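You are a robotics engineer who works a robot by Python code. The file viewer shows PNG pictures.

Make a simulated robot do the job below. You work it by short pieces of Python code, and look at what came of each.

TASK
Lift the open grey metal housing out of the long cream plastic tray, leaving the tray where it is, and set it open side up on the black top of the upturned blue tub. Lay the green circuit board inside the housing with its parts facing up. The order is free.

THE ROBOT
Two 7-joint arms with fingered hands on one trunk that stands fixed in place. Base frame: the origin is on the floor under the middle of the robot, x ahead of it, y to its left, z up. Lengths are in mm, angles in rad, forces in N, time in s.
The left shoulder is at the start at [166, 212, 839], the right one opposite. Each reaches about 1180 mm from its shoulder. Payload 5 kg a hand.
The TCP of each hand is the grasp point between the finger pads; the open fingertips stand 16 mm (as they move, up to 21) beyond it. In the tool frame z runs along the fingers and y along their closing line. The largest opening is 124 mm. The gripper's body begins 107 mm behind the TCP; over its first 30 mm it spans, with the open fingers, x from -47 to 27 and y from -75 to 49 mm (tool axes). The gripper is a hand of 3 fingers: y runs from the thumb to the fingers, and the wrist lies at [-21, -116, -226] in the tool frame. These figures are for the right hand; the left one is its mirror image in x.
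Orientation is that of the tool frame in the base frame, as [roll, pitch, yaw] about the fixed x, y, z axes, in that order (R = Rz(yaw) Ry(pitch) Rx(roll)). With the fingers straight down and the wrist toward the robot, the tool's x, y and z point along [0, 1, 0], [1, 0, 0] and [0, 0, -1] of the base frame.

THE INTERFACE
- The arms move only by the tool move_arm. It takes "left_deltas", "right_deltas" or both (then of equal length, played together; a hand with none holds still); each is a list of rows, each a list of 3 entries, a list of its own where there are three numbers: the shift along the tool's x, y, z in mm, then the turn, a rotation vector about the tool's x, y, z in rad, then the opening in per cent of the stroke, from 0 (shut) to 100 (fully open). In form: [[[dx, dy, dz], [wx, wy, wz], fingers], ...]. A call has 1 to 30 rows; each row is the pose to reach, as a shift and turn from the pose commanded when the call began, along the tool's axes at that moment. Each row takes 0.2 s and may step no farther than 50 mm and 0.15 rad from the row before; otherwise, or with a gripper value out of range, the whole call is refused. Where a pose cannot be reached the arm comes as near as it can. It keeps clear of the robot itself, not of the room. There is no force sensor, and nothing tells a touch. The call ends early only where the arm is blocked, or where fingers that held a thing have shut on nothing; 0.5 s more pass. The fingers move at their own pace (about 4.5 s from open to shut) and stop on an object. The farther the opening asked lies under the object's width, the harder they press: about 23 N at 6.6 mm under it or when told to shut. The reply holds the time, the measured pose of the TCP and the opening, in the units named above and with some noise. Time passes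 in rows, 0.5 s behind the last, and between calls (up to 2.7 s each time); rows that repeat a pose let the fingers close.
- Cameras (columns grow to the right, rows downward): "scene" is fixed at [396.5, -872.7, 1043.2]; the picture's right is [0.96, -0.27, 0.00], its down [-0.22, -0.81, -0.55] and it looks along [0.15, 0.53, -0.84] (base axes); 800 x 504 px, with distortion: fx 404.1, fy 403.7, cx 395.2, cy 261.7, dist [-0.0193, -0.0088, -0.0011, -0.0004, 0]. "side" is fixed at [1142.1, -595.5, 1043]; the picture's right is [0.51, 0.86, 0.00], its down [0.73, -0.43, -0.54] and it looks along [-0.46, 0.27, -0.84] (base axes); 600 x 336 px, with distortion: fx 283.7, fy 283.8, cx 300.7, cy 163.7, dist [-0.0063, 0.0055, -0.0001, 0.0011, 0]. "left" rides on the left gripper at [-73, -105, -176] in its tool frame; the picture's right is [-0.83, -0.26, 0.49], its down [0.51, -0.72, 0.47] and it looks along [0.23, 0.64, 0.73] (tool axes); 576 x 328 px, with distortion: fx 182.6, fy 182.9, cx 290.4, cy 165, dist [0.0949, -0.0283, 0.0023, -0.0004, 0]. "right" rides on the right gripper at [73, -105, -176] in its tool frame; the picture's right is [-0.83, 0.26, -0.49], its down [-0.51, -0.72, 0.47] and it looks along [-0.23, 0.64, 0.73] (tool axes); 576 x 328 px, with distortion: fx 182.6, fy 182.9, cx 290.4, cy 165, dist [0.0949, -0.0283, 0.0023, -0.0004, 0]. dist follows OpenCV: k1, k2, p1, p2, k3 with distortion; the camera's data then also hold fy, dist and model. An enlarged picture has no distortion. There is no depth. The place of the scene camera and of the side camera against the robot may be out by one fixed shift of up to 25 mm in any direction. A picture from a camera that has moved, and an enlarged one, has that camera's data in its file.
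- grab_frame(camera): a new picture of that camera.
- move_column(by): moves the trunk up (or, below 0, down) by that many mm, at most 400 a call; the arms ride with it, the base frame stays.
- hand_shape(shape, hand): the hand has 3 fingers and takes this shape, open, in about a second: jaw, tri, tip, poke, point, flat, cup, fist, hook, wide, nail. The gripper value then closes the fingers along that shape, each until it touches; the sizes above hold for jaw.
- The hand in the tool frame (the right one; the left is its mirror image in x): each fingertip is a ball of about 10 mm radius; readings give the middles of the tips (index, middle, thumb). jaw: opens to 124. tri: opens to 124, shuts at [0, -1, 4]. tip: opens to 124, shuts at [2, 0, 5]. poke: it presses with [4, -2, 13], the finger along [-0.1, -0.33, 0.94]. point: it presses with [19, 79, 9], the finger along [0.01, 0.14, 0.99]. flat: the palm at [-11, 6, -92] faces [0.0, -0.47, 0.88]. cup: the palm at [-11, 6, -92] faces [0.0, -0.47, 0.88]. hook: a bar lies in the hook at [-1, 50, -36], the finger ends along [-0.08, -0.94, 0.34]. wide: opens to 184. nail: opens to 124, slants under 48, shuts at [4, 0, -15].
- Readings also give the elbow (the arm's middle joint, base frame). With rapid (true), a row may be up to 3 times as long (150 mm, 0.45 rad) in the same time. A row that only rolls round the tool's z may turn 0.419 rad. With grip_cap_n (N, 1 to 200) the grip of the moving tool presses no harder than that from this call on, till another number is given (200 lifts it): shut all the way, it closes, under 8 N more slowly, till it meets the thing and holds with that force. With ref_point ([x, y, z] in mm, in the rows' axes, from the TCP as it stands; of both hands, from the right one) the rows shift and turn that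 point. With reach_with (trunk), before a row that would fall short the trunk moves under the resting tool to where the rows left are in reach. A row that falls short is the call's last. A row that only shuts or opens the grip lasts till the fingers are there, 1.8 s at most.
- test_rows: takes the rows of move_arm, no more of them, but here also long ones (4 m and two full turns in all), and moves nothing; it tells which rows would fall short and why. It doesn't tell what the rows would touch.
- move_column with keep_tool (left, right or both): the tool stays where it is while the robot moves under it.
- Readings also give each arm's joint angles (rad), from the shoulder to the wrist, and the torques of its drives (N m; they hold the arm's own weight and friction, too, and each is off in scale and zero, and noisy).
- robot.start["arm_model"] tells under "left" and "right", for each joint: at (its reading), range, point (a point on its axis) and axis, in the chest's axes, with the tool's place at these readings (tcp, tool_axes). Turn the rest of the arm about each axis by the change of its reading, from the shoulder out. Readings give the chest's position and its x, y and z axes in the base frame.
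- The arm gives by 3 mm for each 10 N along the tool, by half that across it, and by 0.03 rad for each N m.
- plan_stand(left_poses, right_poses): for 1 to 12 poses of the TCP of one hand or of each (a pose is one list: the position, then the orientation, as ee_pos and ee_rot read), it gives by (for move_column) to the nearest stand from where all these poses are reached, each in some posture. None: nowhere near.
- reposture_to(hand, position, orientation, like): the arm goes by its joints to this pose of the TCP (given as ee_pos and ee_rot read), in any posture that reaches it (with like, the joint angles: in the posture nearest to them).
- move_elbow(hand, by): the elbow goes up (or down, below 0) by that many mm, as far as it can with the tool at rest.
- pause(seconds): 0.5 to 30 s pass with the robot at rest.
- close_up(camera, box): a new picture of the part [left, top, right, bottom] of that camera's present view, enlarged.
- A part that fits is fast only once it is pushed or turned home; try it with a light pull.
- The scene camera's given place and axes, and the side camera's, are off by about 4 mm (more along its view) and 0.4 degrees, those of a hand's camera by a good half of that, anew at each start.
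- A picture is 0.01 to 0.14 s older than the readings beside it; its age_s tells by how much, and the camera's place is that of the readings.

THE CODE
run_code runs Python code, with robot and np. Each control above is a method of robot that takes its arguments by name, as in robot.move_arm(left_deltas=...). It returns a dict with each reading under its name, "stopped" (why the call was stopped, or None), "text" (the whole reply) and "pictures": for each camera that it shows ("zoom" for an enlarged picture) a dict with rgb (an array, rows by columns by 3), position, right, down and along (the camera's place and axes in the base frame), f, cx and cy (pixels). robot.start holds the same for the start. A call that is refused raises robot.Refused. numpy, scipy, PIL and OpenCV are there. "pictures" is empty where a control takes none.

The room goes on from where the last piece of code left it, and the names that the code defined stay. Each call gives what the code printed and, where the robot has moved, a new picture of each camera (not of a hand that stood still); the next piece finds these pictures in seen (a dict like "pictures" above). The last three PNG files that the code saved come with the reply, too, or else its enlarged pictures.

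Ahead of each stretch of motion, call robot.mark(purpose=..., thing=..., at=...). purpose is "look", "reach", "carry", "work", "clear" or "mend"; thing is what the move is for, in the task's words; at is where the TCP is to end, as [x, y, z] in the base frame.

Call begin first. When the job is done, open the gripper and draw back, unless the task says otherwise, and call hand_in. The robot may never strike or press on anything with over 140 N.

Request:
begin()

```text
The code runs in /workdir/runs/start0.
time: 0.0
left_ee_pos: [838.8, -15.5, 482.6]
left_ee_rot: [3.141, 0.0, 1.572]
left_opening: 123.6
left_shape: jaw
left_fingertips: [[-8.3, 71.7, 3.7], [15.8, 71.7, 4.8], [-0.2, -72.3, 1.8]]
left_joint angles: [1.372, 0.059, -0.511, 1.862, 0.0, -1.744, 0.515]
left_joint torques: [34.78, -4.98, 3.27, 10.56, -0.69, 1.37, 0.16]
left_elbow: [443.0, 220.4, 446.4]
right_ee_pos: [341.7, -495.3, 346.1]
right_ee_rot: [3.14, 0.001, 1.572]
right_opening: 123.5
right_shape: jaw
right_fingertips: [[8.6, 70.4, 3.4], [-16.9, 72.2, 5.3], [-0.1, -71.9, 2.1]]
right_joint angles: [-0.709, 0.799, 0.745, 2.381, 0.611, -0.457, 0.452]
right_joint torques: [-12.68, 1.54, 9.29, 8.89, 0.04, 1.27, 0.02]
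right_elbow: [-151.1, -569.5, 800.1]
trunk travel left (down, up): [-39.0, 525.0]
chest position: [151.6, 0.1, 852.9]
chest axes: [[0.6758, 0.0001, -0.7371], [-0.0002, 1.0, 0.0], [0.7371, 0.0001, 0.6758]]
at 0 s; pictures: scene, right, left, side
```

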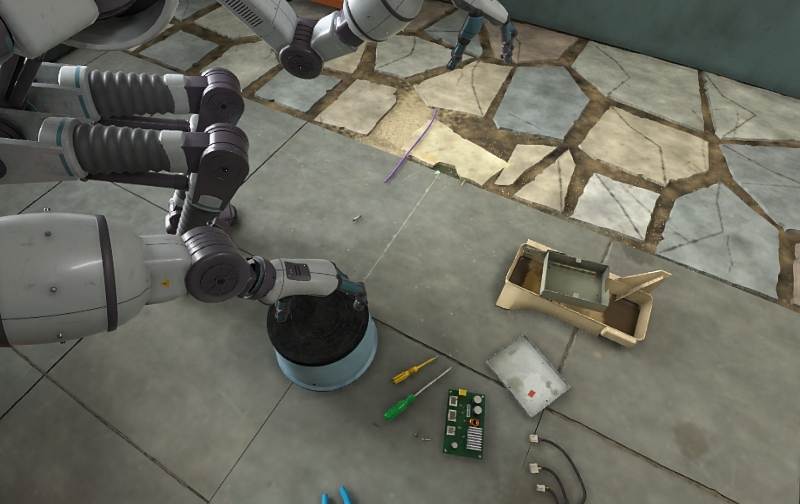

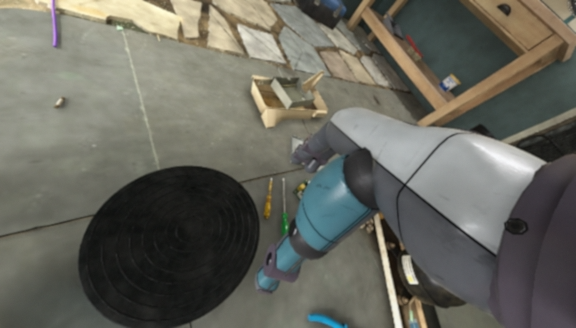

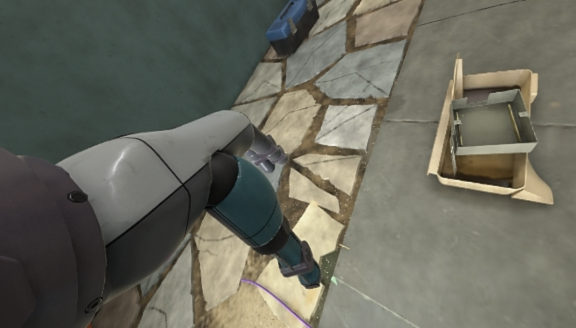

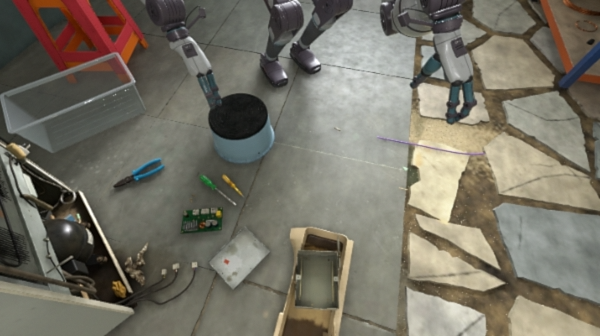

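```python
import cv2, json
from PIL import Image
print(robot.start.keys())
print(robot.start['arm_model'])
for k,v in robot.start['pictures'].items():
    print(k,{a:b for a,b in v.items() if a!='rgb'})
z1=robot.close_up(camera='scene',box=[485,220,685,360])
z2=robot.close_up(camera='side',box=[255,215,375,336])
z3=robot.close_up(camera='left',box=[410,45,570,215])
print(z1['text'])
for z in (z1,z2,z3):
    print({a:b for a,b in z['pictures']['zoom'].items() if a!='rgb'},z['pictures']['zoom']['rgb'].shape)
```

```text
dict_keys(['stopped', 'text', 'time', 'left_ee_pos', 'left_ee_rot', 'left_opening', 'left_shape', 'left_fingertips', 'left_joint angles', 'left_joint torques', 'left_elbow', 'right_ee_pos', 'right_ee_rot', 'right_opening', 'right_shape', 'right_fingertips', 'right_joint angles', 'right_joint torques', 'right_elbow', 'trunk travel left (down, up)', 'chest position', 'chest axes', 'pictures', 'arm_model'])
{'left': {'at': [1.37131, 0.05882, -0.51191, 1.86157, 0.00017, -1.74341, 0.51557], 'range': [[-1.15192, 2.96706], [-0.40143, 2.56563], [-2.56563, 2.56563], [0.03491, 2.51327], [-2.86234, 2.86234], [-2.00713, 2.00713], [-3.00197, 3.00197]], 'point': [[20.0, 127.9, 0.0], [20.0, 211.7, 0.0], [160.4, 220.2, -28.4], [495.3, 222.3, -64.1], [518.6, 150.7, 60.7], [492.2, 5.0, 321.9], [547.0, 5.0, 316.6]], 'axis': [[0.0, -1.0, 0.0], [0.1981, 0.0, 0.9802], [-0.9785, -0.0588, 0.1978], [-0.0468, -0.8703, -0.4903], [0.088, 0.4854, -0.8699], [-0.0469, -0.8703, -0.4903], [-0.9953, -0.0006, 0.0964]], 'slides': [False, False, False, False, False, False, False], 'tcp': [736.7, -16.3, 254.8], 'tool_axes': [[-0.0007, 1.0, -0.0004], [0.676, 0.0007, 0.7369], [0.7369, 0.0002, -0.676]]}, 'right': {'at': [-0.70895, 0.79954, 0.74578, 2.38133, 0.61121, -0.45675, 0.45152], 'range': [[-1.15192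, 2.96706], [-0.40143, 2.56563], [-2.56563, 2.56563], [0.03491, 2.51327], [-2.86234, 2.86234], [-2.00713, 2.00713], [-3.00197, 3.00197]], 'point': [[20.0, -128.0, 0.0], [20.0, -211.7, 0.0], [-45.1, -314.6, -75.9], [-165.7, -571.7, -257.0], [-22.6, -574.4, -229.4], [257.1, -516.3, -136.8], [311.9, -516.2, -142.1]], 'axis': [[0.0, -1.0, 0.0], [-0.7591, 0.0, 0.651], [-0.4538, -0.717, -0.5291], [-0.1722, -0.512, 0.8415], [0.9314, 0.1936, 0.3084], [0.0431, -0.8995, 0.4347], [0.9953, 0.0011, -0.0964]], 'slides': [False, False, False, False, False, False, False], 'tcp': [501.5, -494.7, -203.9], 'tool_axes': [[-0.0011, 1.0, -0.0005], [0.676, 0.0011, 0.7369], [0.7369, 0.0005, -0.676]]}}
scene {'position': array([ 396.5, -872.7, 1043.2]), 'right': array([ 0.9638, -0.2667,  0.    ]), 'down': array([-0.2228, -0.805 , -0.5498]), 'along': array([ 0.1466,  0.5299, -0.8353]), 'f': 404.1, 'cx': 395.2, 'cy': 261.7, 'fy': 403.7, 'dist': array([-0.0193, -0.0088, -0.0011, -0.0004,  0.    ]), 'model': 'radial', 'age_s': 0.063}
right {'position': array([ 236.3, -422. ,  520.6]), 'right': array([ 0.2635, -0.8298,  0.4918]), 'down': array([-0.7213, -0.508 , -0.4708]), 'along': array([ 0.6406, -0.2307, -0.7324]), 'f': 182.6, 'cx': 290.4, 'cy': 165.0, 'fy': 182.9, 'dist': array([ 0.0949, -0.0283,  0.0023, -0.0004,  0.    ]), 'model': 'radial', 'age_s': 0.031}
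left {'position': array([733.3, -89.3, 659.3]), 'right': array([-0.2626, -0.8311, -0.4902]), 'down': array([-0.7229,  0.506 , -0.4706]), 'along': array([ 0.6391,  0.2308, -0.7337]), 'f': 182.6, 'cx': 290.4, 'cy': 165.0, 'fy': 182.9, 'dist': array([ 0.0949, -0.0283,  0.0023, -0.0004,  0.    ]), 'model': 'radial', 'age_s': 0.025}
side {'position': array([1142.1, -595.5, 1043. ]), 'right': array([0.5067, 0.8621, 0.    ]), 'down': array([ 0.7281, -0.4279, -0.5356]), 'along': array([-0.4617,  0.2714, -0.8445]), 'f': 283.7, 'cx': 300.7, 'cy': 163.7, 'fy': 283.8, 'dist': array([-0.0063,  0.0055, -0.0001,  0.0011,  0.    ]), 'model': 'radial', 'age_s': 0.082}
3.55 times; it has an f, cx and cy of its own
{'position': array([ 396.5, -872.7, 1043.2]), 'right': array([ 0.9638, -0.2667,  0.    ]), 'down': array([-0.2228, -0.805 , -0.5498]), 'along': array([ 0.1466,  0.5299, -0.8353]), 'f': 1435.7, 'cx': -282.8, 'cy': 149.3, 'age_s': 0.063} (506, 800, 3)
{'position': array([1142.1, -595.5, 1043. ]), 'right': array([0.5067, 0.8621, 0.    ]), 'down': array([ 0.7281, -0.4279, -0.5356]), 'along': array([-0.4617,  0.2714, -0.8445]), 'f': 776.5, 'cx': 261.2, 'cy': -140.5, 'age_s': 0.082} (332, 600, 3)
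{'position': array([733.3, -89.3, 659.3]), 'right': array([-0.2626, -0.8311, -0.4902]), 'down': array([-0.7229,  0.506 , -0.4706]), 'along': array([ 0.6391,  0.2308, -0.7337]), 'f': 367.2, 'cx': -52.1, 'cy': 230.0, 'age_s': 0.025} (326, 576, 3)
at 0 s; pictures: 002_zoom.png, 003_zoom.png, 004_zoom.png
```

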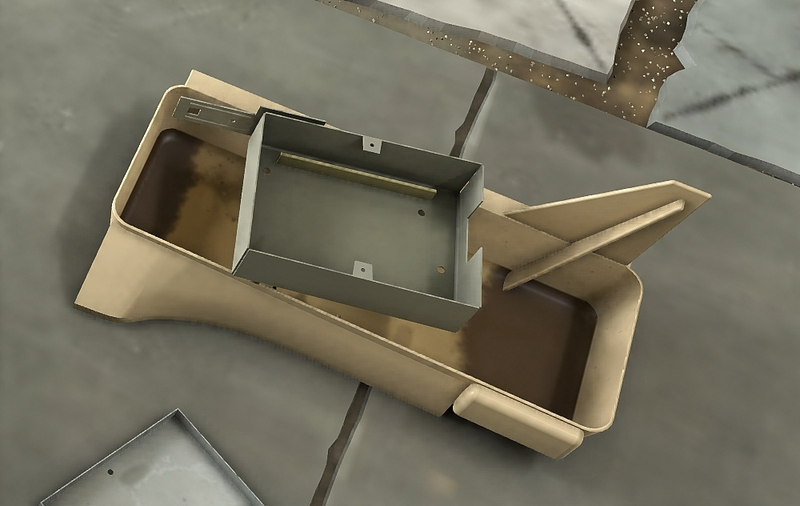

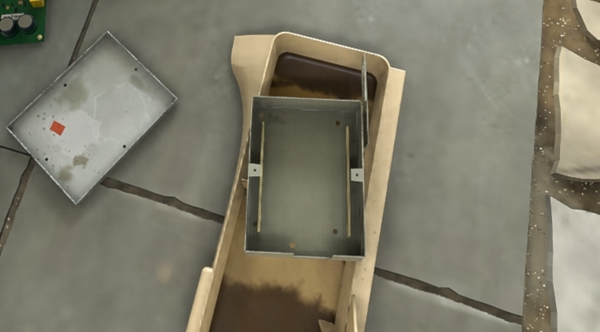

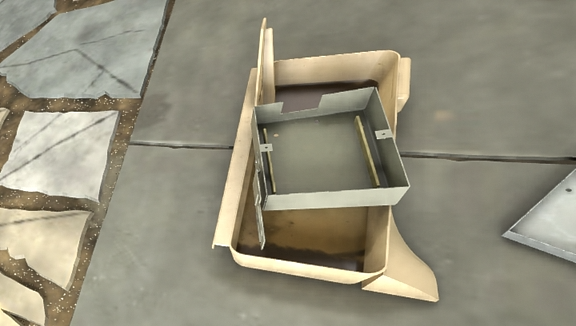

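```python
Z={}
def zoom(name,cam,box):
    z=robot.close_up(camera=cam,box=box)['pictures']['zoom']
    Z[name]=z
    print(name,z['f'],z['cx'],z['cy'],z['rgb'].shape)
    return z
Z['h_scene0']=z1['pictures']['zoom'];Z['h_side0']=z2['pictures']['zoom'];Z['h_left0']=z3['pictures']['zoom']
zoom('b_scene','scene',[420,380,510,468])
zoom('b_side','side',[170,195,236,245])
zoom('t_scene','scene',[250,270,400,400])
```

```text
b_scene 2274.6 3.6 -668.5 (506, 800, 3)
b_side 1878.1 948.2 -207.5 (332, 600, 3)
t_scene 1559.5 672.3 -32.3 (506, 800, 3)
at 0 s; pictures: 005_zoom.png, 006_zoom.png, 007_zoom.png
```

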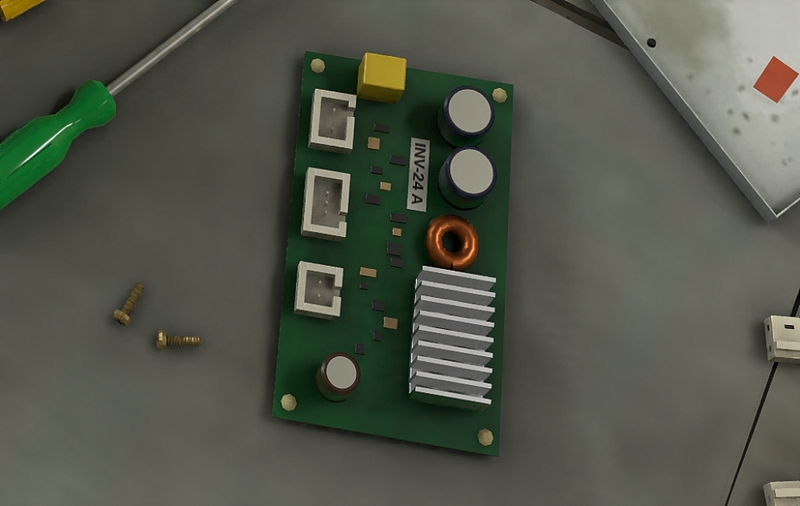

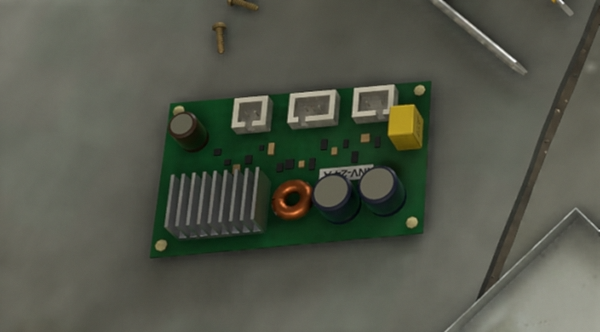

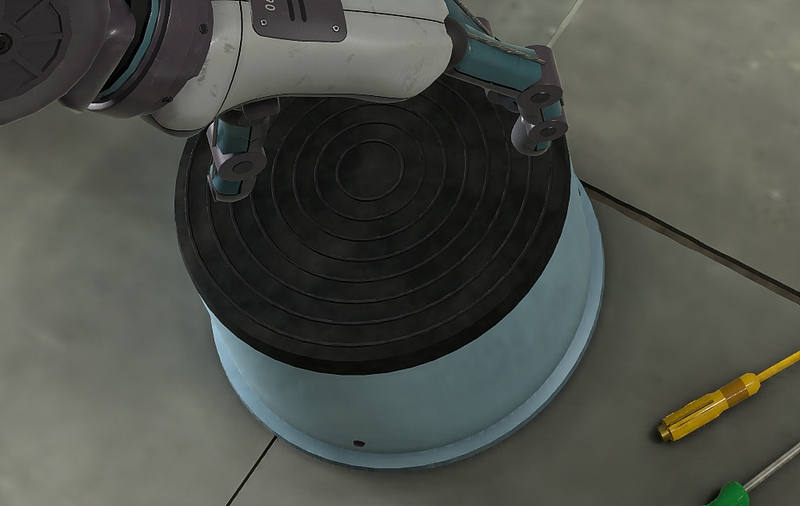

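```python
zoom('h_scene','scene',[520,238,630,322])
zoom('h_side','side',[285,245,352,312])
zoom('h_left','left',[445,80,545,165])
```

```text
h_scene 2408.6 -678.9 141.4 (506, 800, 3)
h_side 1401.5 212.1 -401.8 (332, 600, 3)
h_left 742.0 -490.7 327.3 (326, 576, 3)
at 0 s; pictures: 008_zoom.png, 009_zoom.png, 010_zoom.png
```

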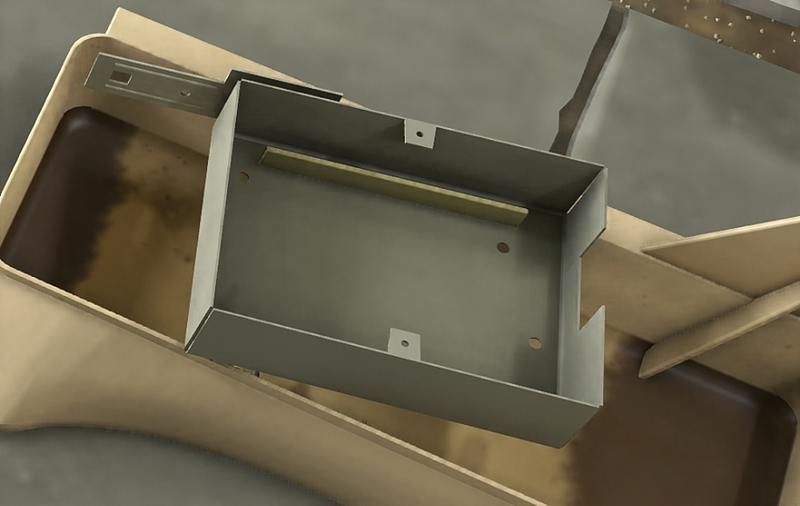

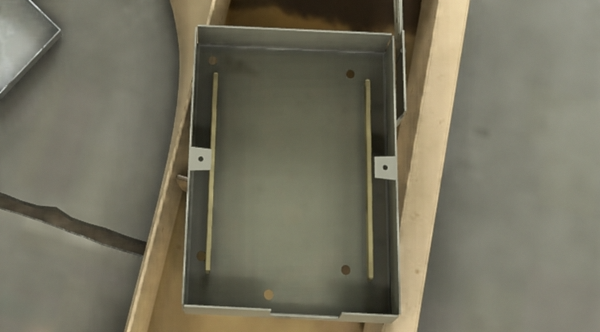

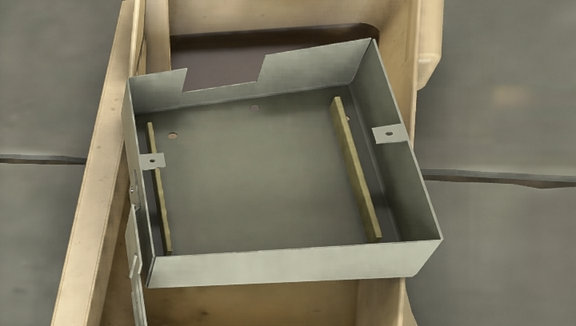

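```python
zoom('h_right','right',[245,65,335,130])
zoom('t_side','side',[195,85,285,170])
zoom('t_right','right',[70,155,330,328])
```

```text
h_right 945.0 289.9 505.9 (326, 576, 3)
t_side 1106.8 537.3 307.2 (332, 600, 3)
t_right 364.9 453.2 19.8 (326, 576, 3)
at 0 s; pictures: 011_zoom.png, 012_zoom.png, 013_zoom.png
```

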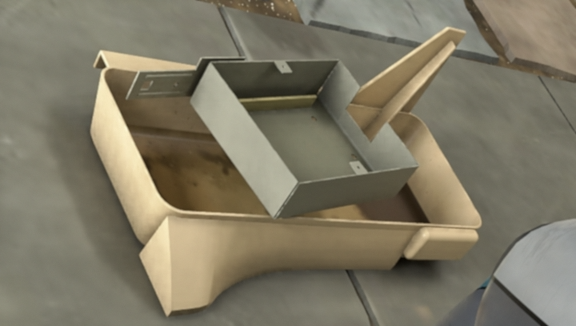

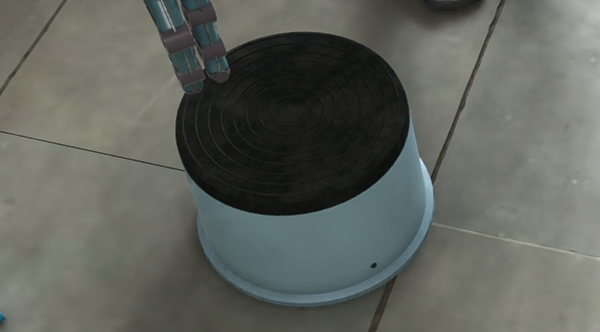

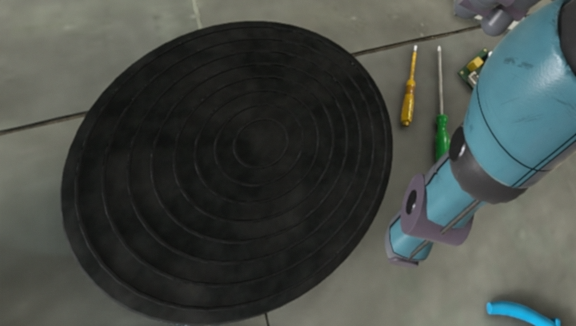

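```python
from scipy.optimize import least_squares
from scipy.spatial.transform import Rotation as Rot
np.set_printoptions(precision=2,suppress=True,linewidth=150)
def ray(c,uv):
    u,v=uv
    if 'dist' in c:
        K=np.array([[c['f'],0,c['cx']],[0,c['fy'],c['cy']],[0,0,1]])
        x,y=cv2.undistortPoints(np.array([[[u,v]]],float),K,np.array(c['dist']))[0,0]
    else:
        x=(u-c['cx'])/c['f'];y=(v-c['cy'])/c['f']
    d=x*c['right']+y*c['down']+c['along']
    return np.array(c['position'],float),d/np.linalg.norm(d)
def proj(c,P):
    P=np.atleast_2d(P)-c['position']
    x=P@c['right'];y=P@c['down'];z=P@c['along']
    x=x/z;y=y/z
    if 'dist' in c:
        k1,k2,p1,p2,k3=c['dist'];r2=x*x+y*y
        f=1+k1*r2+k2*r2**2+k3*r2**3
        x,y=x*f+2*p1*x*y+p2*(r2+2*x*x),y*f+p1*(r2+2*y*y)+2*p2*x*y
    return np.stack([c['f']*x+c['cx'],c.get('fy',c['f'])*y+c['cy']],1)
def tri(obs):
    A=np.zeros((3,3));b=np.zeros(3);rs=[]
    for c,uv in obs:
        o,d=ray(c,uv);M=np.eye(3)-np.outer(d,d);A+=M;b+=M@o;rs.append((o,M))
    P=np.linalg.solve(A,b)
    return P,np.array([np.linalg.norm(M@(P-o)) for o,M in rs])
def onz(c,uv,z):
    o,d=ray(c,uv);return o+d*(z-o[2])/d[2]
pts={
'A':dict(h_scene=(240,80),h_side=(393,35),h_left=(155,257),h_right=(211,62)),
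'B':dict(h_scene=(606,167),h_side=(399,317),h_left=(130,77),h_right=(339,61)),
'C':dict(h_scene=(602,406),h_side=(183,305),h_left=(373,38),h_right=(417,166)),
'D':dict(h_scene=(213,307),h_side=(196,26),h_left=(442,239),h_right=(299,182)),
'T1':dict(h_scene=(419,134),h_side=(385,167),h_left=(153,161),h_right=(283,67)),
'T2':dict(h_scene=(405,343),h_side=(201,159),h_left=(389,133),h_right=(357,167)),
'tub':dict(t_scene=(369,171),t_side=(291,110),t_right=(261,144)),
'b1':dict(b_scene=(318,65),b_side=(420,90)),
'b2':dict(b_scene=(500,95),b_side=(412,222)),
'b3':dict(b_scene=(486,437),b_side=(161,245)),
'b4':dict(b_scene=(289,402),b_side=(179,110)),
}
for k,o in pts.items():
    f=[(Z[n],uv) for n,uv in o.items() if 'scene' in n or 'side' in n]
    h=[(Z[n],uv) for n,uv in o.items() if 'left' in n or 'right' in n]
    print(k,'fixed',*tri(f),'hand',*(tri(h) if len(h)>1 else ['']), 'all',*tri(f+h))
```

```text
A fixed [ 985.92 -365.22  112.48] [0.94 0.94] hand [ 975.72 -362.63   94.29] [0.32 0.32] all [ 982.91 -361.56   96.03] [11.55  0.77  7.32  5.32]
B fixed [1124.36 -455.42  113.78] [1.59 1.59] hand [1113.9  -453.31   92.98] [1.03 1.03] all [1123.43 -452.88   94.21] [13.16  1.58  8.6   6.02]
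C fixed [1054.33 -563.21  115.24] [0.97 0.97] hand [1043.84 -560.38   92.46] [0.98 0.98] all [1052.71 -561.23   93.97] [13.79  2.17  8.17  6.23]
D fixed [ 915.85 -474.06  114.75] [0.97 0.97] hand [ 905.6  -470.56   94.92] [0.02 0.02] all [ 912.23 -470.56   96.83] [11.99  2.11  6.88  5.18]
T1 fixed [1050.92 -415.75  113.55] [1.16 1.16] hand [1040.93 -413.01   93.45] [0.47 0.47] all [1048.98 -412.35   95.07] [12.46  1.08  7.85  5.53]
T2 fixed [ 988.78 -512.68  114.26] [1. 1.] hand [ 978.21 -509.31   93.94] [0.71 0.71] all [ 986.08 -509.85   95.28] [12.59  2.09  7.48  5.6 ]
tub fixed [ 329.44 -416.53  177.7 ] [1.07 1.07] hand  all [ 321.23 -412.23  166.29] [7.71 2.71 5.96]
b1 fixed [ 605.92 -637.9    23.88] [0.21 0.21] hand  all [ 605.92 -637.9    23.88] [0.21 0.21]
b2 fixed [ 678.53 -671.68   24.16] [0.32 0.32] hand  all [ 678.53 -671.68   24.16] [0.32 0.32]
b3 fixed [ 620.69 -797.11   25.19] [0.22 0.22] hand  all [ 620.69 -797.11   25.19] [0.22 0.22]
b4 fixed [ 547.8  -763.22   25.42] [0.11 0.11] hand  all [ 547.8  -763.22   25.42] [0.11 0.11]
at 0 s; pictures: none, as the robot has not moved
```

```python
SH=np.array([10.3,-2.9,20.3])
def fix(c):
    c=dict(c)
    p=np.array(c['position'])
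    if np.linalg.norm(p-[396.5,-872.7,1043.2])<1 or np.linalg.norm(p-[1142.1,-595.5,1043])<1:
        c['position']=p-SH
    return c
def T(**o):
    return tri([(fix(Z[n]),uv) for n,uv in o.items()])
H={k:T(**o)[0] for k,o in pts.items()}
for k,o in pts.items(): print(k,*T(**o))
print(np.linalg.norm(H['A']-H['B']),np.linalg.norm(H['C']-H['D']),np.linalg.norm(H['A']-H['D']),np.linalg.norm(H['C']-H['B']))
hc=(H['A']+H['B']+H['C']+H['D'])/4
hu=H['B']-H['A']+H['C']-H['D'];hu[2]=0;hu/=np.linalg.norm(hu);hv=np.cross([0,0,1],hu)
print(hc,hu,np.degrees(np.arctan2(hu[1],hu[0])))
def hl(P): return np.array([(P-hc)@hu,(P-hc)@hv,P[2]])
for nm,o in {
 'Dbot':dict(h_scene=(186,351),h_left=(415,276),h_right=(277,218)),
 'Cbot':dict(h_scene=(560,448),h_right=(391,197)),
 'rail1a':dict(h_scene=(267,148),h_side=(367,80)),
 'rail1b':dict(h_scene=(528,211),h_side=(371,278),h_left=(150,123)),
 'rail2a':dict(h_side=(216,73),h_left=(378,236)),
 'rail2b':dict(h_side=(208,270),h_left=(337,97)),
 'hole1':dict(h_scene=(244,177),h_side=(350,74)),
 'hole2':dict(h_scene=(503,248),h_side=(346,270),h_left=(173,136)),
 'hole3':dict(h_scene=(535,343),h_side=(268,294)),
 'brk_top':dict(h_scene=(99,53),h_right=(136,72)),
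 'brk_bot':dict(h_scene=(84,86),h_right=(127,97)),
 'tab1in':dict(h_scene=(405,143),h_side=(375,156),h_left=(165,166)),
 'tab2in':dict(h_scene=(391,328),h_side=(210,149),h_left=(378,142)),
 'notch1':dict(h_scene=(605,228),h_side=(341,315),h_left=(187,68)),
 'notch2':dict(h_scene=(604,306),h_side=(270,311),h_left=(266,56)),
 'notch1b':dict(h_scene=(581,257),h_left=(183,91)),
 }.items():
    P,e=T(**o);print(nm,P,hl(P),e)
bc=(H['b1']+H['b2']+H['b3']+H['b4'])/4
bu=H['b1']-H['b4']+H['b2']-H['b3'];bu[2]=0;bu/=np.linalg.norm(bu);bv=np.cross([0,0,1],bu)
print(bc,bu,bv,np.degrees(np.arctan2(bu[1],bu[0])))
def bl(P): return np.array([(P-bc)@bu,(P-bc)@bv,P[2]])
for nm,o in {
 'c1':dict(b_scene=(306,51),b_side=(431,81)),
 'c2':dict(b_scene=(513,85),b_side=(423,233)),
 'c3':dict(b_scene=(499,456),b_side=(150,258)),
 'c4':dict(b_scene=(273,416),b_side=(170,103)),
 'cap1':dict(b_scene=(470,111),b_side=(377,184)),
 'cap2':dict(b_scene=(472,171),b_side=(332,191)),
 'cap3':dict(b_scene=(342,372),b_side=(182,124)),
 'hs1':dict(b_scene=(423,267),b_side=(259,168)),
 'hs2':dict(b_scene=(496,279),b_side=(254,220)),
 'hs3':dict(b_scene=(491,402),b_side=(166,227)),
 'hs4':dict(b_scene=(415,389),b_side=(174,174)),
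 'y1':dict(b_scene=(365,53),b_side=(415,104)),
 'y2':dict(b_scene=(406,59),b_side=(414,135)),
 'y3':dict(b_scene=(404,90),b_side=(388,137)),
 'con2a':dict(b_scene=(308,168),b_side=(336,90)),
 'con2b':dict(b_scene=(350,174),b_side=(334,117)),
 'con2c':dict(b_scene=(346,233),b_side=(287,120)),
 'con2d':dict(b_scene=(303,227),b_side=(290,94)),
 'tor':dict(b_scene=(453,240),b_side=(292,199)),
 }.items():
    P,e=T(**o);print(nm,P,bl(P),e)
```

```text
A [ 975.65 -362.76   93.77] [1.27 1.   0.56 0.48]
B [1113.84 -452.86   93.36] [1.87 1.37 1.14 1.08]
C [1044.05 -560.15   93.  ] [1.5  1.01 0.79 1.37]
D [ 905.68 -470.93   94.56] [0.81 1.17 0.11 0.45]
T1 [1040.67 -412.94   93.54] [1.22 1.12 0.57 0.39]
T2 [ 978.49 -509.58   93.7 ] [0.87 1.15 0.6  0.86]
tub [ 318.05 -412.42  155.54] [1.76 1.06 1.14]
b1 [ 595.62 -635.      3.58] [0.21 0.21]
b2 [ 668.23 -668.78    3.86] [0.32 0.32]
b3 [ 610.39 -794.21    4.89] [0.22 0.22]
b4 [ 537.5  -760.32    5.12] [0.11 0.11]
164.96905323852067 164.65256889876477 128.82715834953365 127.99428703660506
[1009.8  -461.68   93.67] [ 0.84 -0.54  0.  ] -32.959292611785436
Dbot [ 904.97 -471.2    55.02] [-82.77 -65.02  55.02] [0.4  1.05 1.36]
Cbot [1044.97 -558.69   50.91] [ 82.28 -62.27  50.91] [0.58 0.58]
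rail1a [ 986.69 -387.02   65.21] [-60.01  50.07  65.21] [1.23 1.23]
rail1b [1087.09 -451.4    65.36] [59.26 50.67 65.36] [1.13 1.18 0.29]
rail2a [ 932.86 -472.07   65.2 ] [-58.91 -50.58  65.2 ] [0.51 0.51]
rail2b [1032.51 -537.03   64.17] [ 60.05 -50.87  64.17] [0.11 0.11]
hole1 [ 975.89 -392.46   52.9 ] [-66.11  39.63  52.9 ] [0.84 0.84]
hole2 [1074.64 -460.65   52.39] [53.85 36.14 52.39] [1.09 1.09 0.24]
hole3 [1061.55 -510.03   53.5 ] [ 69.72 -12.42  53.5 ] [1.16 1.16]
brk_top [ 927.55 -319.83   76.52] [-146.19   74.27   76.52] [0.4 0.4]
brk_bot [ 924.94 -322.41   54.2 ] [-146.97   70.69   54.2 ] [1. 1.]
tab1in [1032.33 -415.13   93.58] [-6.42 51.31 93.58] [1.04 0.65 0.7 ]
tab2in [ 976.29 -501.71   94.26] [ -6.33 -51.82  94.26] [1.22 1.21 0.18]
notch1 [1095.75 -481.48   93.6 ] [82.89 30.14 93.6 ] [1.71 1.68 0.14]
notch2 [1072.62 -516.87   93.45] [ 82.74 -12.14  93.45] [1.4  1.46 0.44]
notch1b [1093.9  -481.03   70.64] [81.09 29.52 70.64] [0.3 0.3]
[ 602.93 -714.58    4.36] [0.42 0.91 0.  ] [-0.91  0.42  0.  ] 65.18149344823541
c1 [ 592.84 -627.41    2.18] [74.88 45.75  2.18] [0.16 0.16]
c2 [ 676.15 -665.91    1.35] [ 74.9  -46.03   1.35] [0.46 0.46]
c3 [ 613.36 -802.1     2.69] [-75.06 -46.2    2.69] [0.37 0.37]
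c4 [ 529.72 -763.52    3.72] [-75.15  45.9    3.72] [0.06 0.06]
cap1 [ 647.44 -675.78   24.92] [ 53.9  -24.11  24.92] [0.32 0.32]
cap2 [ 638.83 -698.96   25.15] [ 29.25 -26.02  25.15] [0.1 0.1]
cap3 [ 558.73 -757.96   26.  ] [-57.93  21.91  26.  ] [0.05 0.05]
hs1 [ 605.11 -729.28   24.62] [-12.43  -8.15  24.62] [0.23 0.23]
hs2 [ 632.5  -741.73   24.44] [-12.23 -38.23  24.44] [0.32 0.32]
hs3 [ 612.57 -784.48   25.77] [-59.41 -38.09  25.77] [0.28 0.28]
hs4 [ 584.93 -771.5    25.22] [-59.22  -7.55  25.22] [0.08 0.08]
y1 [ 612.89 -640.04   23.68] [71.83 22.25 23.68] [0.01 0.01]
y2 [ 629.52 -647.31   22.59] [72.22  4.1  22.59] [0.36 0.36]
y3 [ 623.72 -660.05   23.85] [58.22  4.02 23.85] [0.66 0.66]
con2a [ 575.05 -676.71   11.31] [22.67 41.2  11.31] [0.13 0.13]
con2b [ 591.18 -683.8    12.65] [23.   23.59 12.65] [0.17 0.17]
con2c [ 580.79 -706.88   15.79] [-2.31 23.33 15.79] [0.33 0.33]
con2d [ 564.76 -699.77   13.24] [-2.58 40.86 13.24] [0.76 0.76]
tor [ 624.46 -721.01   10.5 ] [  3.19 -22.24  10.5 ] [0.66 0.66]
at 0 s; pictures: none, as the robot has not moved
```

```python
zoom('h_scene2','scene',[505,262,575,320])
zoom('h_side2','side',[283,255,323,295])
zoom('hand_scene','scene',[430,0,540,80])
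```

```text
h_scene2 3495.5 -857.6 -3.1 (506, 800, 3)
h_side2 2345.7 281.5 -754.9 (332, 600, 3)
hand_scene 2475.1 -156.4 1622.9 (506, 800, 3)
at 0 s; pictures: 014_zoom.png, 015_zoom.png, 016_zoom.png
```

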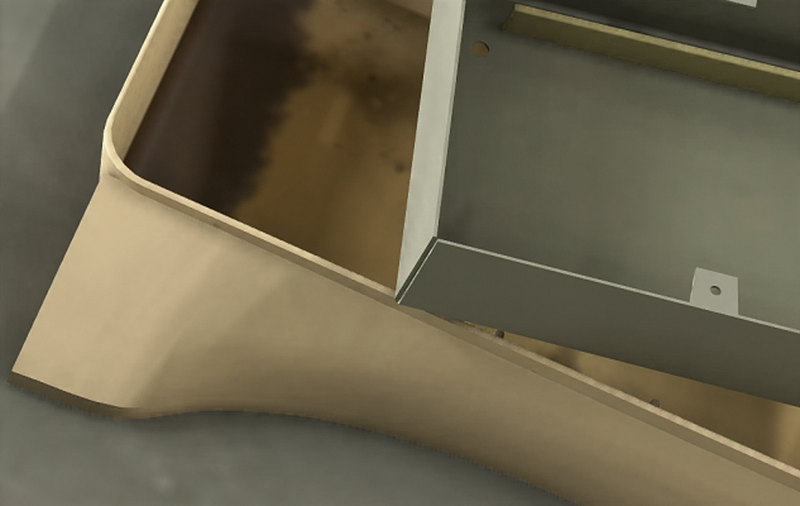

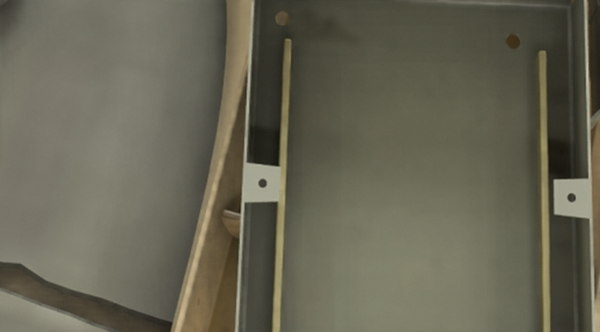

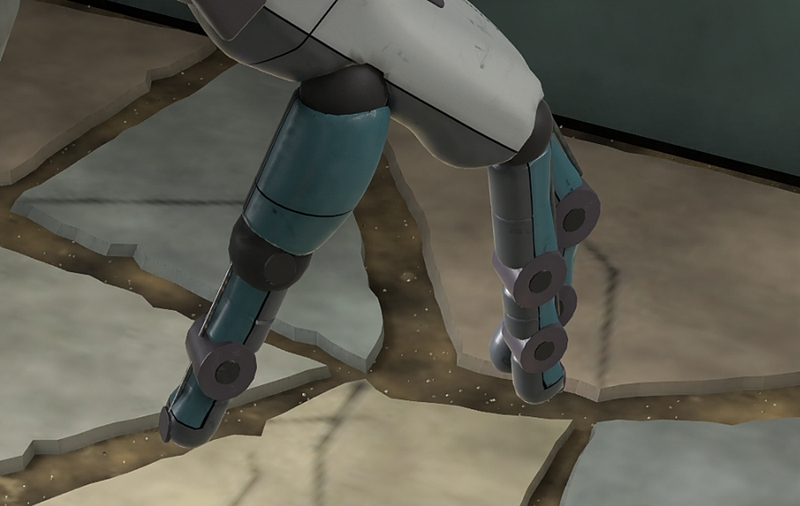

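```python
zoom('handL_side','side',[385,0,505,130])
zoom('handR_side','side',[140,0,250,120])
zoom('handR_scene','scene',[175,215,385,335])
```

```text
handL_side 723.8 -68.0 417.7 (332, 600, 3)
handR_side 781.9 592.1 452.2 (332, 600, 3)
handR_scene 1527.6 838.3 201.3 (506, 800, 3)
at 0 s; pictures: 017_zoom.png, 018_zoom.png, 019_zoom.png
```

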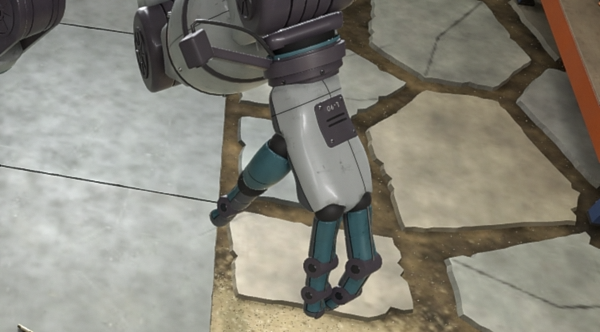

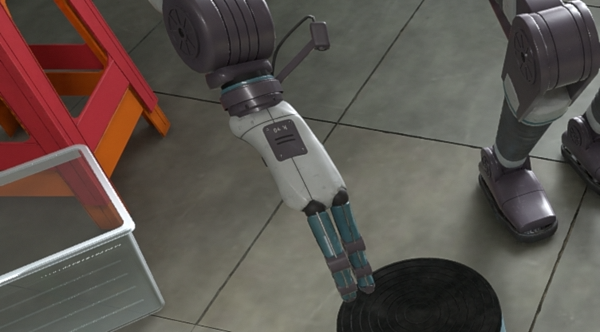

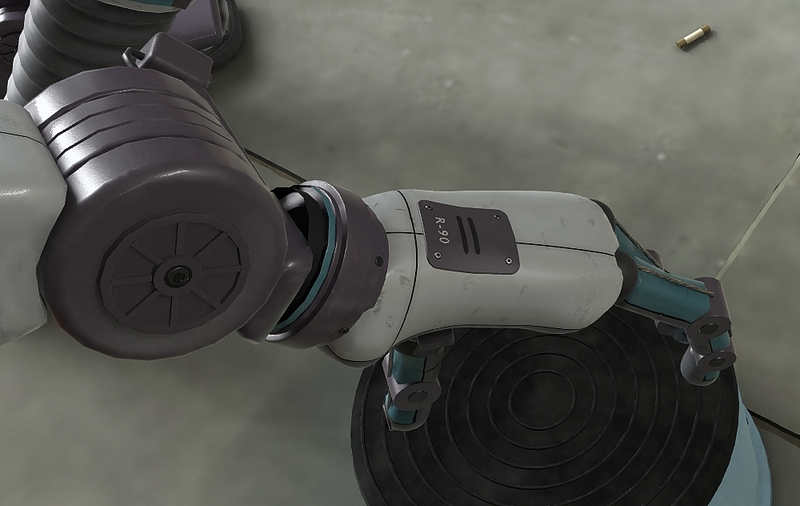

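```python
for nm,o in {
 'flange':dict(h_scene0=(193,69),h_side0=(405,70),h_left0=(213,245),h_right=(101,51)),
 'flange_in':dict(h_scene0=(186,85),h_side0=(390,68),h_left0=(230,246)),
 'fin1':dict(h_scene0=(675,180),h_right=(447,27)),
 'fin2':dict(h_scene0=(711,195),h_right=(465,32),h_left0=(265,17)),
 'skirt':dict(h_scene0=(75,304),h_side0=(235,36),h_left0=(438,301),h_right=(168,315)),
 'skirt_top':dict(h_scene0=(111,226),h_side0=(276,35),h_left0=(385,273),h_right=(170,218)),
 'plate1':dict(h_scene=(232,70),h_right=(201,58)),
 'plate2':dict(h_scene=(342,95),h_right=(247,58),h_side=(405,112)),
 }.items():
    P,e=T(**o);print(nm,P,hl(P),e)
for uv in [(436,0),(420,100),(401,235),(470,0),(417,331)]:
    for z in (70,):
        print(uv,hl(onz(fix(Z['h_side']),uv,z)))
print('finstart',hl(onz(fix(Z['h_scene0']),(505,212),70)))
# tub rim
for n,uvs in {'t_side':[(176,130),(290,32),(409,105),(290,211),(215,195),(380,172)],'t_right':[(62,200),(235,21),(391,145),(200,322),(330,265)],'t_scene':[(176,205),(350,364),(569,165)]}.items():
    for uv in uvs:
        P=onz(fix(Z[n]),uv,155.5);print(n,P,np.linalg.norm(P-H['tub']))

def Rtool(ang,tilt=0.0,roll=0.0):
    # tool y (thumb->fingers) heading ang (rad), z down; tilt about tool x, roll about tool y
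    y=np.array([np.cos(ang),np.sin(ang),0]);z=np.array([0,0,-1.]);x=np.cross(y,z)
    return np.stack([x,y,z],1)@Rot.from_rotvec([tilt,0,0]).as_matrix()@Rot.from_rotvec([0,roll,0]).as_matrix()
def pose(p,R): return [float(a) for a in p]+[float(a) for a in Rot.from_matrix(R).as_euler('xyz')]
for hand in ('left','right'):
  for a in (57,-33,-123):
    for nm,p in (('housing',[hc[0],hc[1],80]),('tub',[318,-412,185])):
        try:
            r=robot.plan_stand(**{hand+'_poses':[pose(p,Rtool(np.radians(a)))]})
            print(hand,a,nm,r['text'])
        except robot.Refused as e: print(hand,a,nm,'REF',e)
```

```text
flange [ 964.51 -281.94   49.96] [-135.78  126.17   49.96] [0.45 1.01 0.72 0.22]
flange_in [ 951.9  -296.78   50.38] [-138.29  106.86   50.38] [1.39 1.28 0.19]
fin1 [1200.43 -523.21  143.04] [193.42  52.08 143.04] [1.16 1.16]
fin2 [1215.93 -542.12  144.83] [216.72  44.65 144.83] [1.39 1.85 1.17]
skirt [ 800.06 -438.33   -2.61] [-188.69  -94.52   -2.61] [1.9  0.77 0.34 1.5 ]
skirt_top [ 840.12 -400.71   44.78] [-175.54  -41.15   44.78] [2.34 1.74 2.03 0.2 ]
plate1 [ 975.14 -354.34   91.68] [-87.48  71.2   91.68] [0.46 0.46]
plate2 [1019.01 -382.97   91.5 ] [-35.09  71.05  91.5 ] [1.8  0.61 1.33]
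(436, 0) [-112.94   96.62   70.  ]
(420, 100) [-46.56  83.4   70.  ]
(401, 235) [35.57 68.65 70.  ]
(470, 0) [-113.95  119.75   70.  ]
(417, 331) [88.61 76.81 70.  ]
finstart [108.03  44.09  70.  ]
t_side [ 281.83 -525.75  155.5 ] 118.98671134886284
t_side [ 210.19 -366.85  155.5 ] 117.08833676346805
t_side [ 372.85 -302.66  155.5 ] 122.67499311493457
t_side [ 438.21 -466.57  155.5 ] 131.79789149380014
t_side [ 382.18 -522.66  155.5 ] 127.53701266167195
t_side [ 438.71 -368.7   155.5 ] 128.33673186027275
t_right [ 236.77 -322.16  155.5 ] 121.46380420856818
t_right [ 407.  -328.3  155.5] 122.42250173110166
t_right [ 366.32 -520.41  155.5 ] 118.2910394316344
t_right [ 201.48 -440.86  155.5 ] 119.99878584680687
t_right [ 256.42 -509.73  155.5 ] 115.18727063557843
t_scene [ 203.06 -405.14  155.5 ] 115.22159138803025
t_scene [ 289.05 -531.34  155.5 ] 122.41027273573567
t_scene [ 438.51 -442.53  155.5 ] 124.16657149218031
left 57 housing by: None
left 57 tub by: None
left -33 housing by: None
left -33 tub by: None
left -123 housing by: None
left -123 tub by: 0.0
right 57 housing by: None
right 57 tub by: 0.0
right -33 housing by: None
right -33 tub by: 0.0
right -123 housing by: None
right -123 tub by: 0.0
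at 0 s; pictures: scene, side
```

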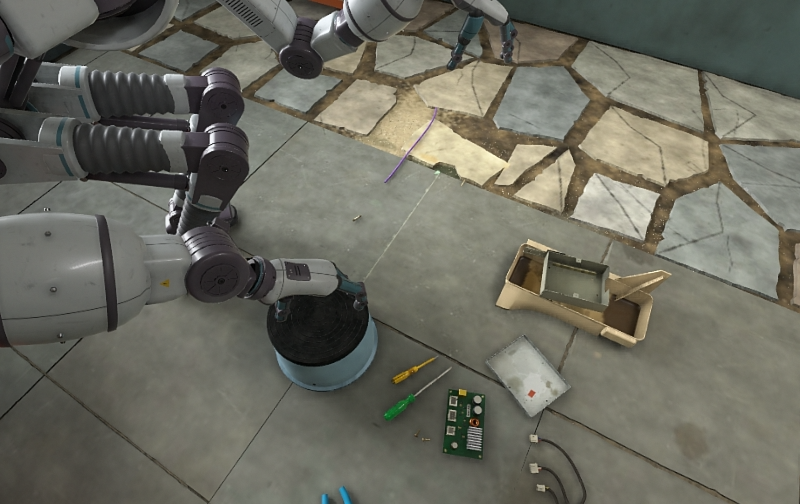

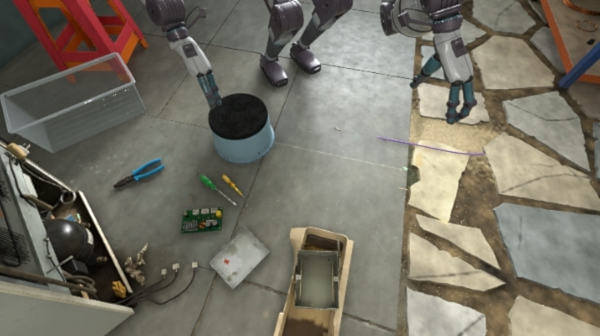

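```python
S=robot.start
def RR(rpy): return Rot.from_euler('xyz',rpy).as_matrix()
def tool(P,r,hand): return RR(r[hand+'_ee_rot']).T@(P-np.array(r[hand+'_ee_pos']))
def onplane(c,uv,p0,n):
    o,d=ray(c,uv);return o+d*((p0-o)@n)/(d@n)
for nm,uv,xt in [('thumb tip',(195,420),0),('thumb IP',(228,372),-13),('thumb MCP',(280,268),-15),('thumb base',(345,95),0),('idx tip',(535,380),-8),('idx DIP',(543,350),-21),('idx PIP',(539,280),-24),('idx MCP',(525,140),-10),('mid PIP',(574,219),12)]:
    P=onplane(fix(Z['hand_scene']),uv,np.array([0,-15.5+xt,0]),np.array([0,1.,0]));print(nm,tool(P,S,'left'))
for nm,o in {'thumb tip':dict(hand_scene=(195,420),handL_side=(220,217)),'idx tip':dict(hand_scene=(535,380),handL_side=(313,308)),'idxPIP':dict(hand_scene=(539,280),handL_side=(310,268)),'idxDIP':dict(hand_scene=(543,350),handL_side=(309,297)),'midPIP':dict(hand_scene=(574,219),handL_side=(353,268)),'idxMCP':dict(hand_scene=(525,135),handL_side=(328,212))}.items():
    P,e=T(**o);print(nm,tool(P,S,'left'),e)

AM=S['arm_model']
def fk(q,hand,cp,ca):
    m=AM[hand];R=np.eye(3);t=np.zeros(3);js=[]
    for i in range(7):
        a=np.array(m['axis'][i]);a/=np.linalg.norm(a);p=np.array(m['point'][i])
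        js.append(R@p+t)
        Ri=Rot.from_rotvec(a*(q[i]-m['at'][i])).as_matrix()
        t=t+R@(p-Ri@p);R=R@Ri
    C=np.array(ca).T
    return C@(R@np.array(m['tcp'])+t)+cp, C@R@np.array(m['tool_axes']).T,[C@j+cp for j in js]
cp0=np.array(S['chest position']);ca0=np.array(S['chest axes'])
print(fk(S['right_joint angles'],'right',cp0,ca0))
for e in np.arange(0.03,1.0,0.1):
    q=list(S['right_joint angles']);q[3]=e;_,_,js=fk(q,'right',cp0,ca0);print(round(e,2),np.linalg.norm(js[5]-js[1]))
for roll in (-20,-25,-30,-35,-40,-45,20,25,30,35,40,45):
    R=Rtool(np.radians(57),0,np.radians(roll));p=hc-10*hu;p[2]=80
    w=p+R@np.array([-21,-116,-226])
    r=robot.plan_stand(right_poses=[pose(p,R)]);print(roll,R[:,2],w,np.linalg.norm(w-[166,-212,839]),r['text'])
```

```text
thumb tip [  0.09 -73.74   9.12]
thumb IP [-12.92 -68.39 -16.54]
thumb MCP [-14.93 -54.09 -54.74]
thumb base [   0.04  -31.55 -104.83]
idx tip [-8.08 66.91 10.27]
idx DIP [-21.07  59.26 -10.13]
idx PIP [-24.06  48.58 -40.27]
idx MCP [-10.05  37.97 -85.29]
mid PIP [ 11.9   79.35 -40.73]
thumb tip [  2.99 -72.54  10.77] [0.19 0.19]
idx tip [-2.28 70.81 14.67] [0.54 0.54]
idxPIP [-17.9   53.03 -35.17] [1.23 1.23]
idxDIP [-12.46  65.35  -3.18] [1.29 1.29]
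midPIP [  7.99  77.28 -42.33] [0.59 0.59]
idxMCP [-11.33  36.93 -87.44] [0.3 0.3]
(array([ 339.78, -494.61,  345.07]), array([[-0.,  1., -0.],
       [ 1.,  0.,  0.],
       [ 0., -0., -1.]]), [array([ 165.14, -127.9 ,  838.16]), array([ 165.16, -211.6 ,  838.16]), array([  65.18, -314.46,  834.85]), array([-149.91, -571.46,  801.35]), array([ -32.93, -574.19,  714.43]), array([ 224.27, -516.19,  570.66]), array([ 257.35, -516.11,  526.66])])
0.03 920.8974567809564
0.13 922.6522205160682
0.23 922.1046764330034
0.33 919.256199748062
0.43 914.113940114053
0.53 906.6908047956285
0.63 897.0054283729809
0.73 885.0821291467247
0.83 870.9508525057593
0.93 854.6471016240499
-20 [ 0.29 -0.19 -0.94] [ 889.96 -522.17  299.55] 954.6318329377965 by: None
-25 [ 0.35 -0.23 -0.91] [ 874.09 -511.87  293.7 ] 942.6911651601475 by: None
-30 [ 0.42 -0.27 -0.87] [ 858.72 -501.88  286.22] 932.4433779208423 by: None
-35 [ 0.48 -0.31 -0.82] [ 843.94 -492.29  277.17] 924.0239402418143 by: None
-40 [ 0.54 -0.35 -0.77] [ 829.89 -483.16  266.62] 917.5480134960181 by: None
-45 [ 0.59 -0.39 -0.71] [ 816.66 -474.57  254.66] 913.1066536863585 by: None
20 [-0.29  0.19 -0.94] [1019.61 -606.37  285.19] 1091.2755911799948 by: None
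25 [-0.35  0.23 -0.91] [1034.3  -615.91  275.95] 1110.9034230018913 by: None
30 [-0.42  0.27 -0.87] [1048.26 -624.97  265.22] 1130.5488636003108 by: None
35 [-0.48  0.31 -0.82] [1061.38 -633.49  253.08] 1150.0653204972416 by: None
40 [-0.54  0.35 -0.77] [1073.56 -641.4   239.63] 1169.3144129232542 by: None
45 [-0.59  0.39 -0.71] [1084.71 -648.65  224.96] 1188.1661562645193 by: None
at 0 s; pictures: scene, side
```

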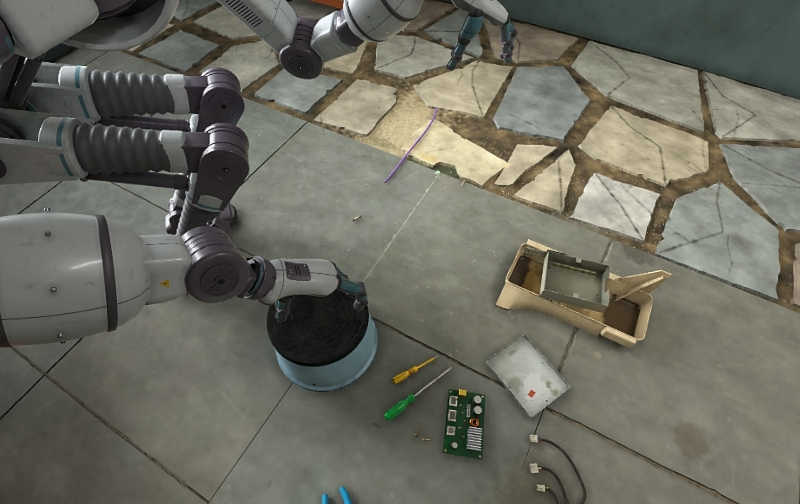

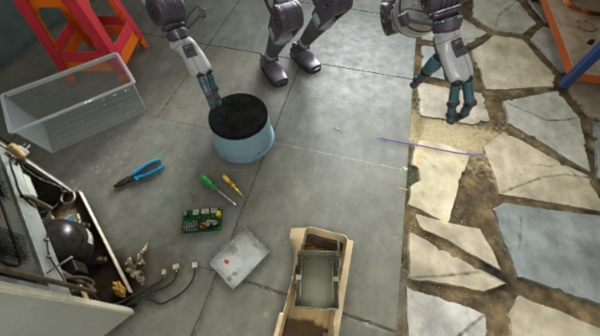

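```python
cur={'p':np.array(S['right_ee_pos']),'R':RR(S['right_ee_rot'])}
def row(p,R,g,base=None):
    b=base or cur
    return [[float(a) for a in b['R'].T@(np.array(p)-b['p'])],[float(a) for a in Rot.from_matrix(b['R'].T@R).as_rotvec()],float(g)]
def hp(u,v,z):
    p=hc+u*hu+v*hv;p[2]=z;return p
d=np.radians
for nm,p,R in [
 ('across roll-40',hp(-10,0,80),Rtool(d(57),0,d(-40))),
 ('across roll-55',hp(-10,0,80),Rtool(d(57),0,d(-55))),
 ('across roll-30 u-20',hp(-20,0,80),Rtool(d(57),0,d(-30))),
 ('length',hp(0,0,80),Rtool(d(-33),0,0)),
 ('length tilt-15',hp(0,0,80),Rtool(d(-33),d(-15),0)),
 ('nearwall',hp(-82,0,75),Rtool(d(-33),0,0)),
 ('nearwall tilt-20',hp(-82,0,75),Rtool(d(-33),d(-20),0)),
 ]:
    w=p+R@np.array([-21,-116,-226])
    r=robot.test_rows(right_deltas=[row(p,R,100)])
    print(nm,R[:,2],np.linalg.norm(w-[166,-212,839]),'\n  ',r['text'],'\n  ',robot.plan_stand(right_poses=[pose(p,R)])['text'])
```

```text
across roll-40 [ 0.54 -0.35 -0.77] 917.5480134960181 
   every row is in reach
right fingertips at the last pose, as now bent (base frame): [[1035.0, -393.0, 70.0], [1053.0, -403.0, 85.0], [962.0, -516.0, 77.0]] 
   by: None
across roll-55 [ 0.69 -0.45 -0.57] 910.5529064804794 
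   every row is in reach
right fingertips at the last pose, as now bent (base frame): [[1037.0, -395.0, 69.0], [1051.0, -402.0, 89.0], [962.0, -517.0, 77.0]] 
   by: None
across roll-30 u-20 [ 0.42 -0.27 -0.87] 924.53876002815 
   every row is in reach
right fingertips at the last pose, as now bent (base frame): [[1026.0, -387.0, 71.0], [1045.0, -398.0, 82.0], [954.0, -511.0, 77.0]] 
   by: None
length [ 0.  0. -1.] 930.6396964128382 
   right hand would fall short: row 1 (row 1: the arm is stretched; short by 7.0 mm and 0.0 rad; no clear posture reaches the last pose from here; with reach_with the robot looks for a place from which the rows are in reach)
right fingertips at the last pose, as now bent (base frame): [[1073.0, -492.0, 74.0], [1060.0, -513.0, 73.0], [948.0, -421.0, 77.0]] 
   by: None
length tilt-15 [ 0.22 -0.14 -0.97] 911.7720085150056 
   every row is in reach
right fingertips at the last pose, as now bent (base frame): [[1072.0, -491.0, 93.0], [1059.0, -513.0, 92.0], [951.0, -423.0, 58.0]] 
   by: None
nearwall [ 0.  0. -1.] 871.0953708913419 
   every row is in reach
right fingertips at the last pose, as now bent (base frame): [[1004.0, -447.0, 70.0], [992.0, -469.0, 69.0], [880.0, -377.0, 72.0]] 
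   by: 0.0
nearwall tilt-20 [ 0.29 -0.19 -0.94] 856.250717336172 
   every row is in reach
right fingertips at the last pose, as now bent (base frame): [[1002.0, -446.0, 94.0], [989.0, -467.0, 94.0], [884.0, -380.0, 47.0]] 
   by: 0.0
at 0 s; pictures: scene, side
```

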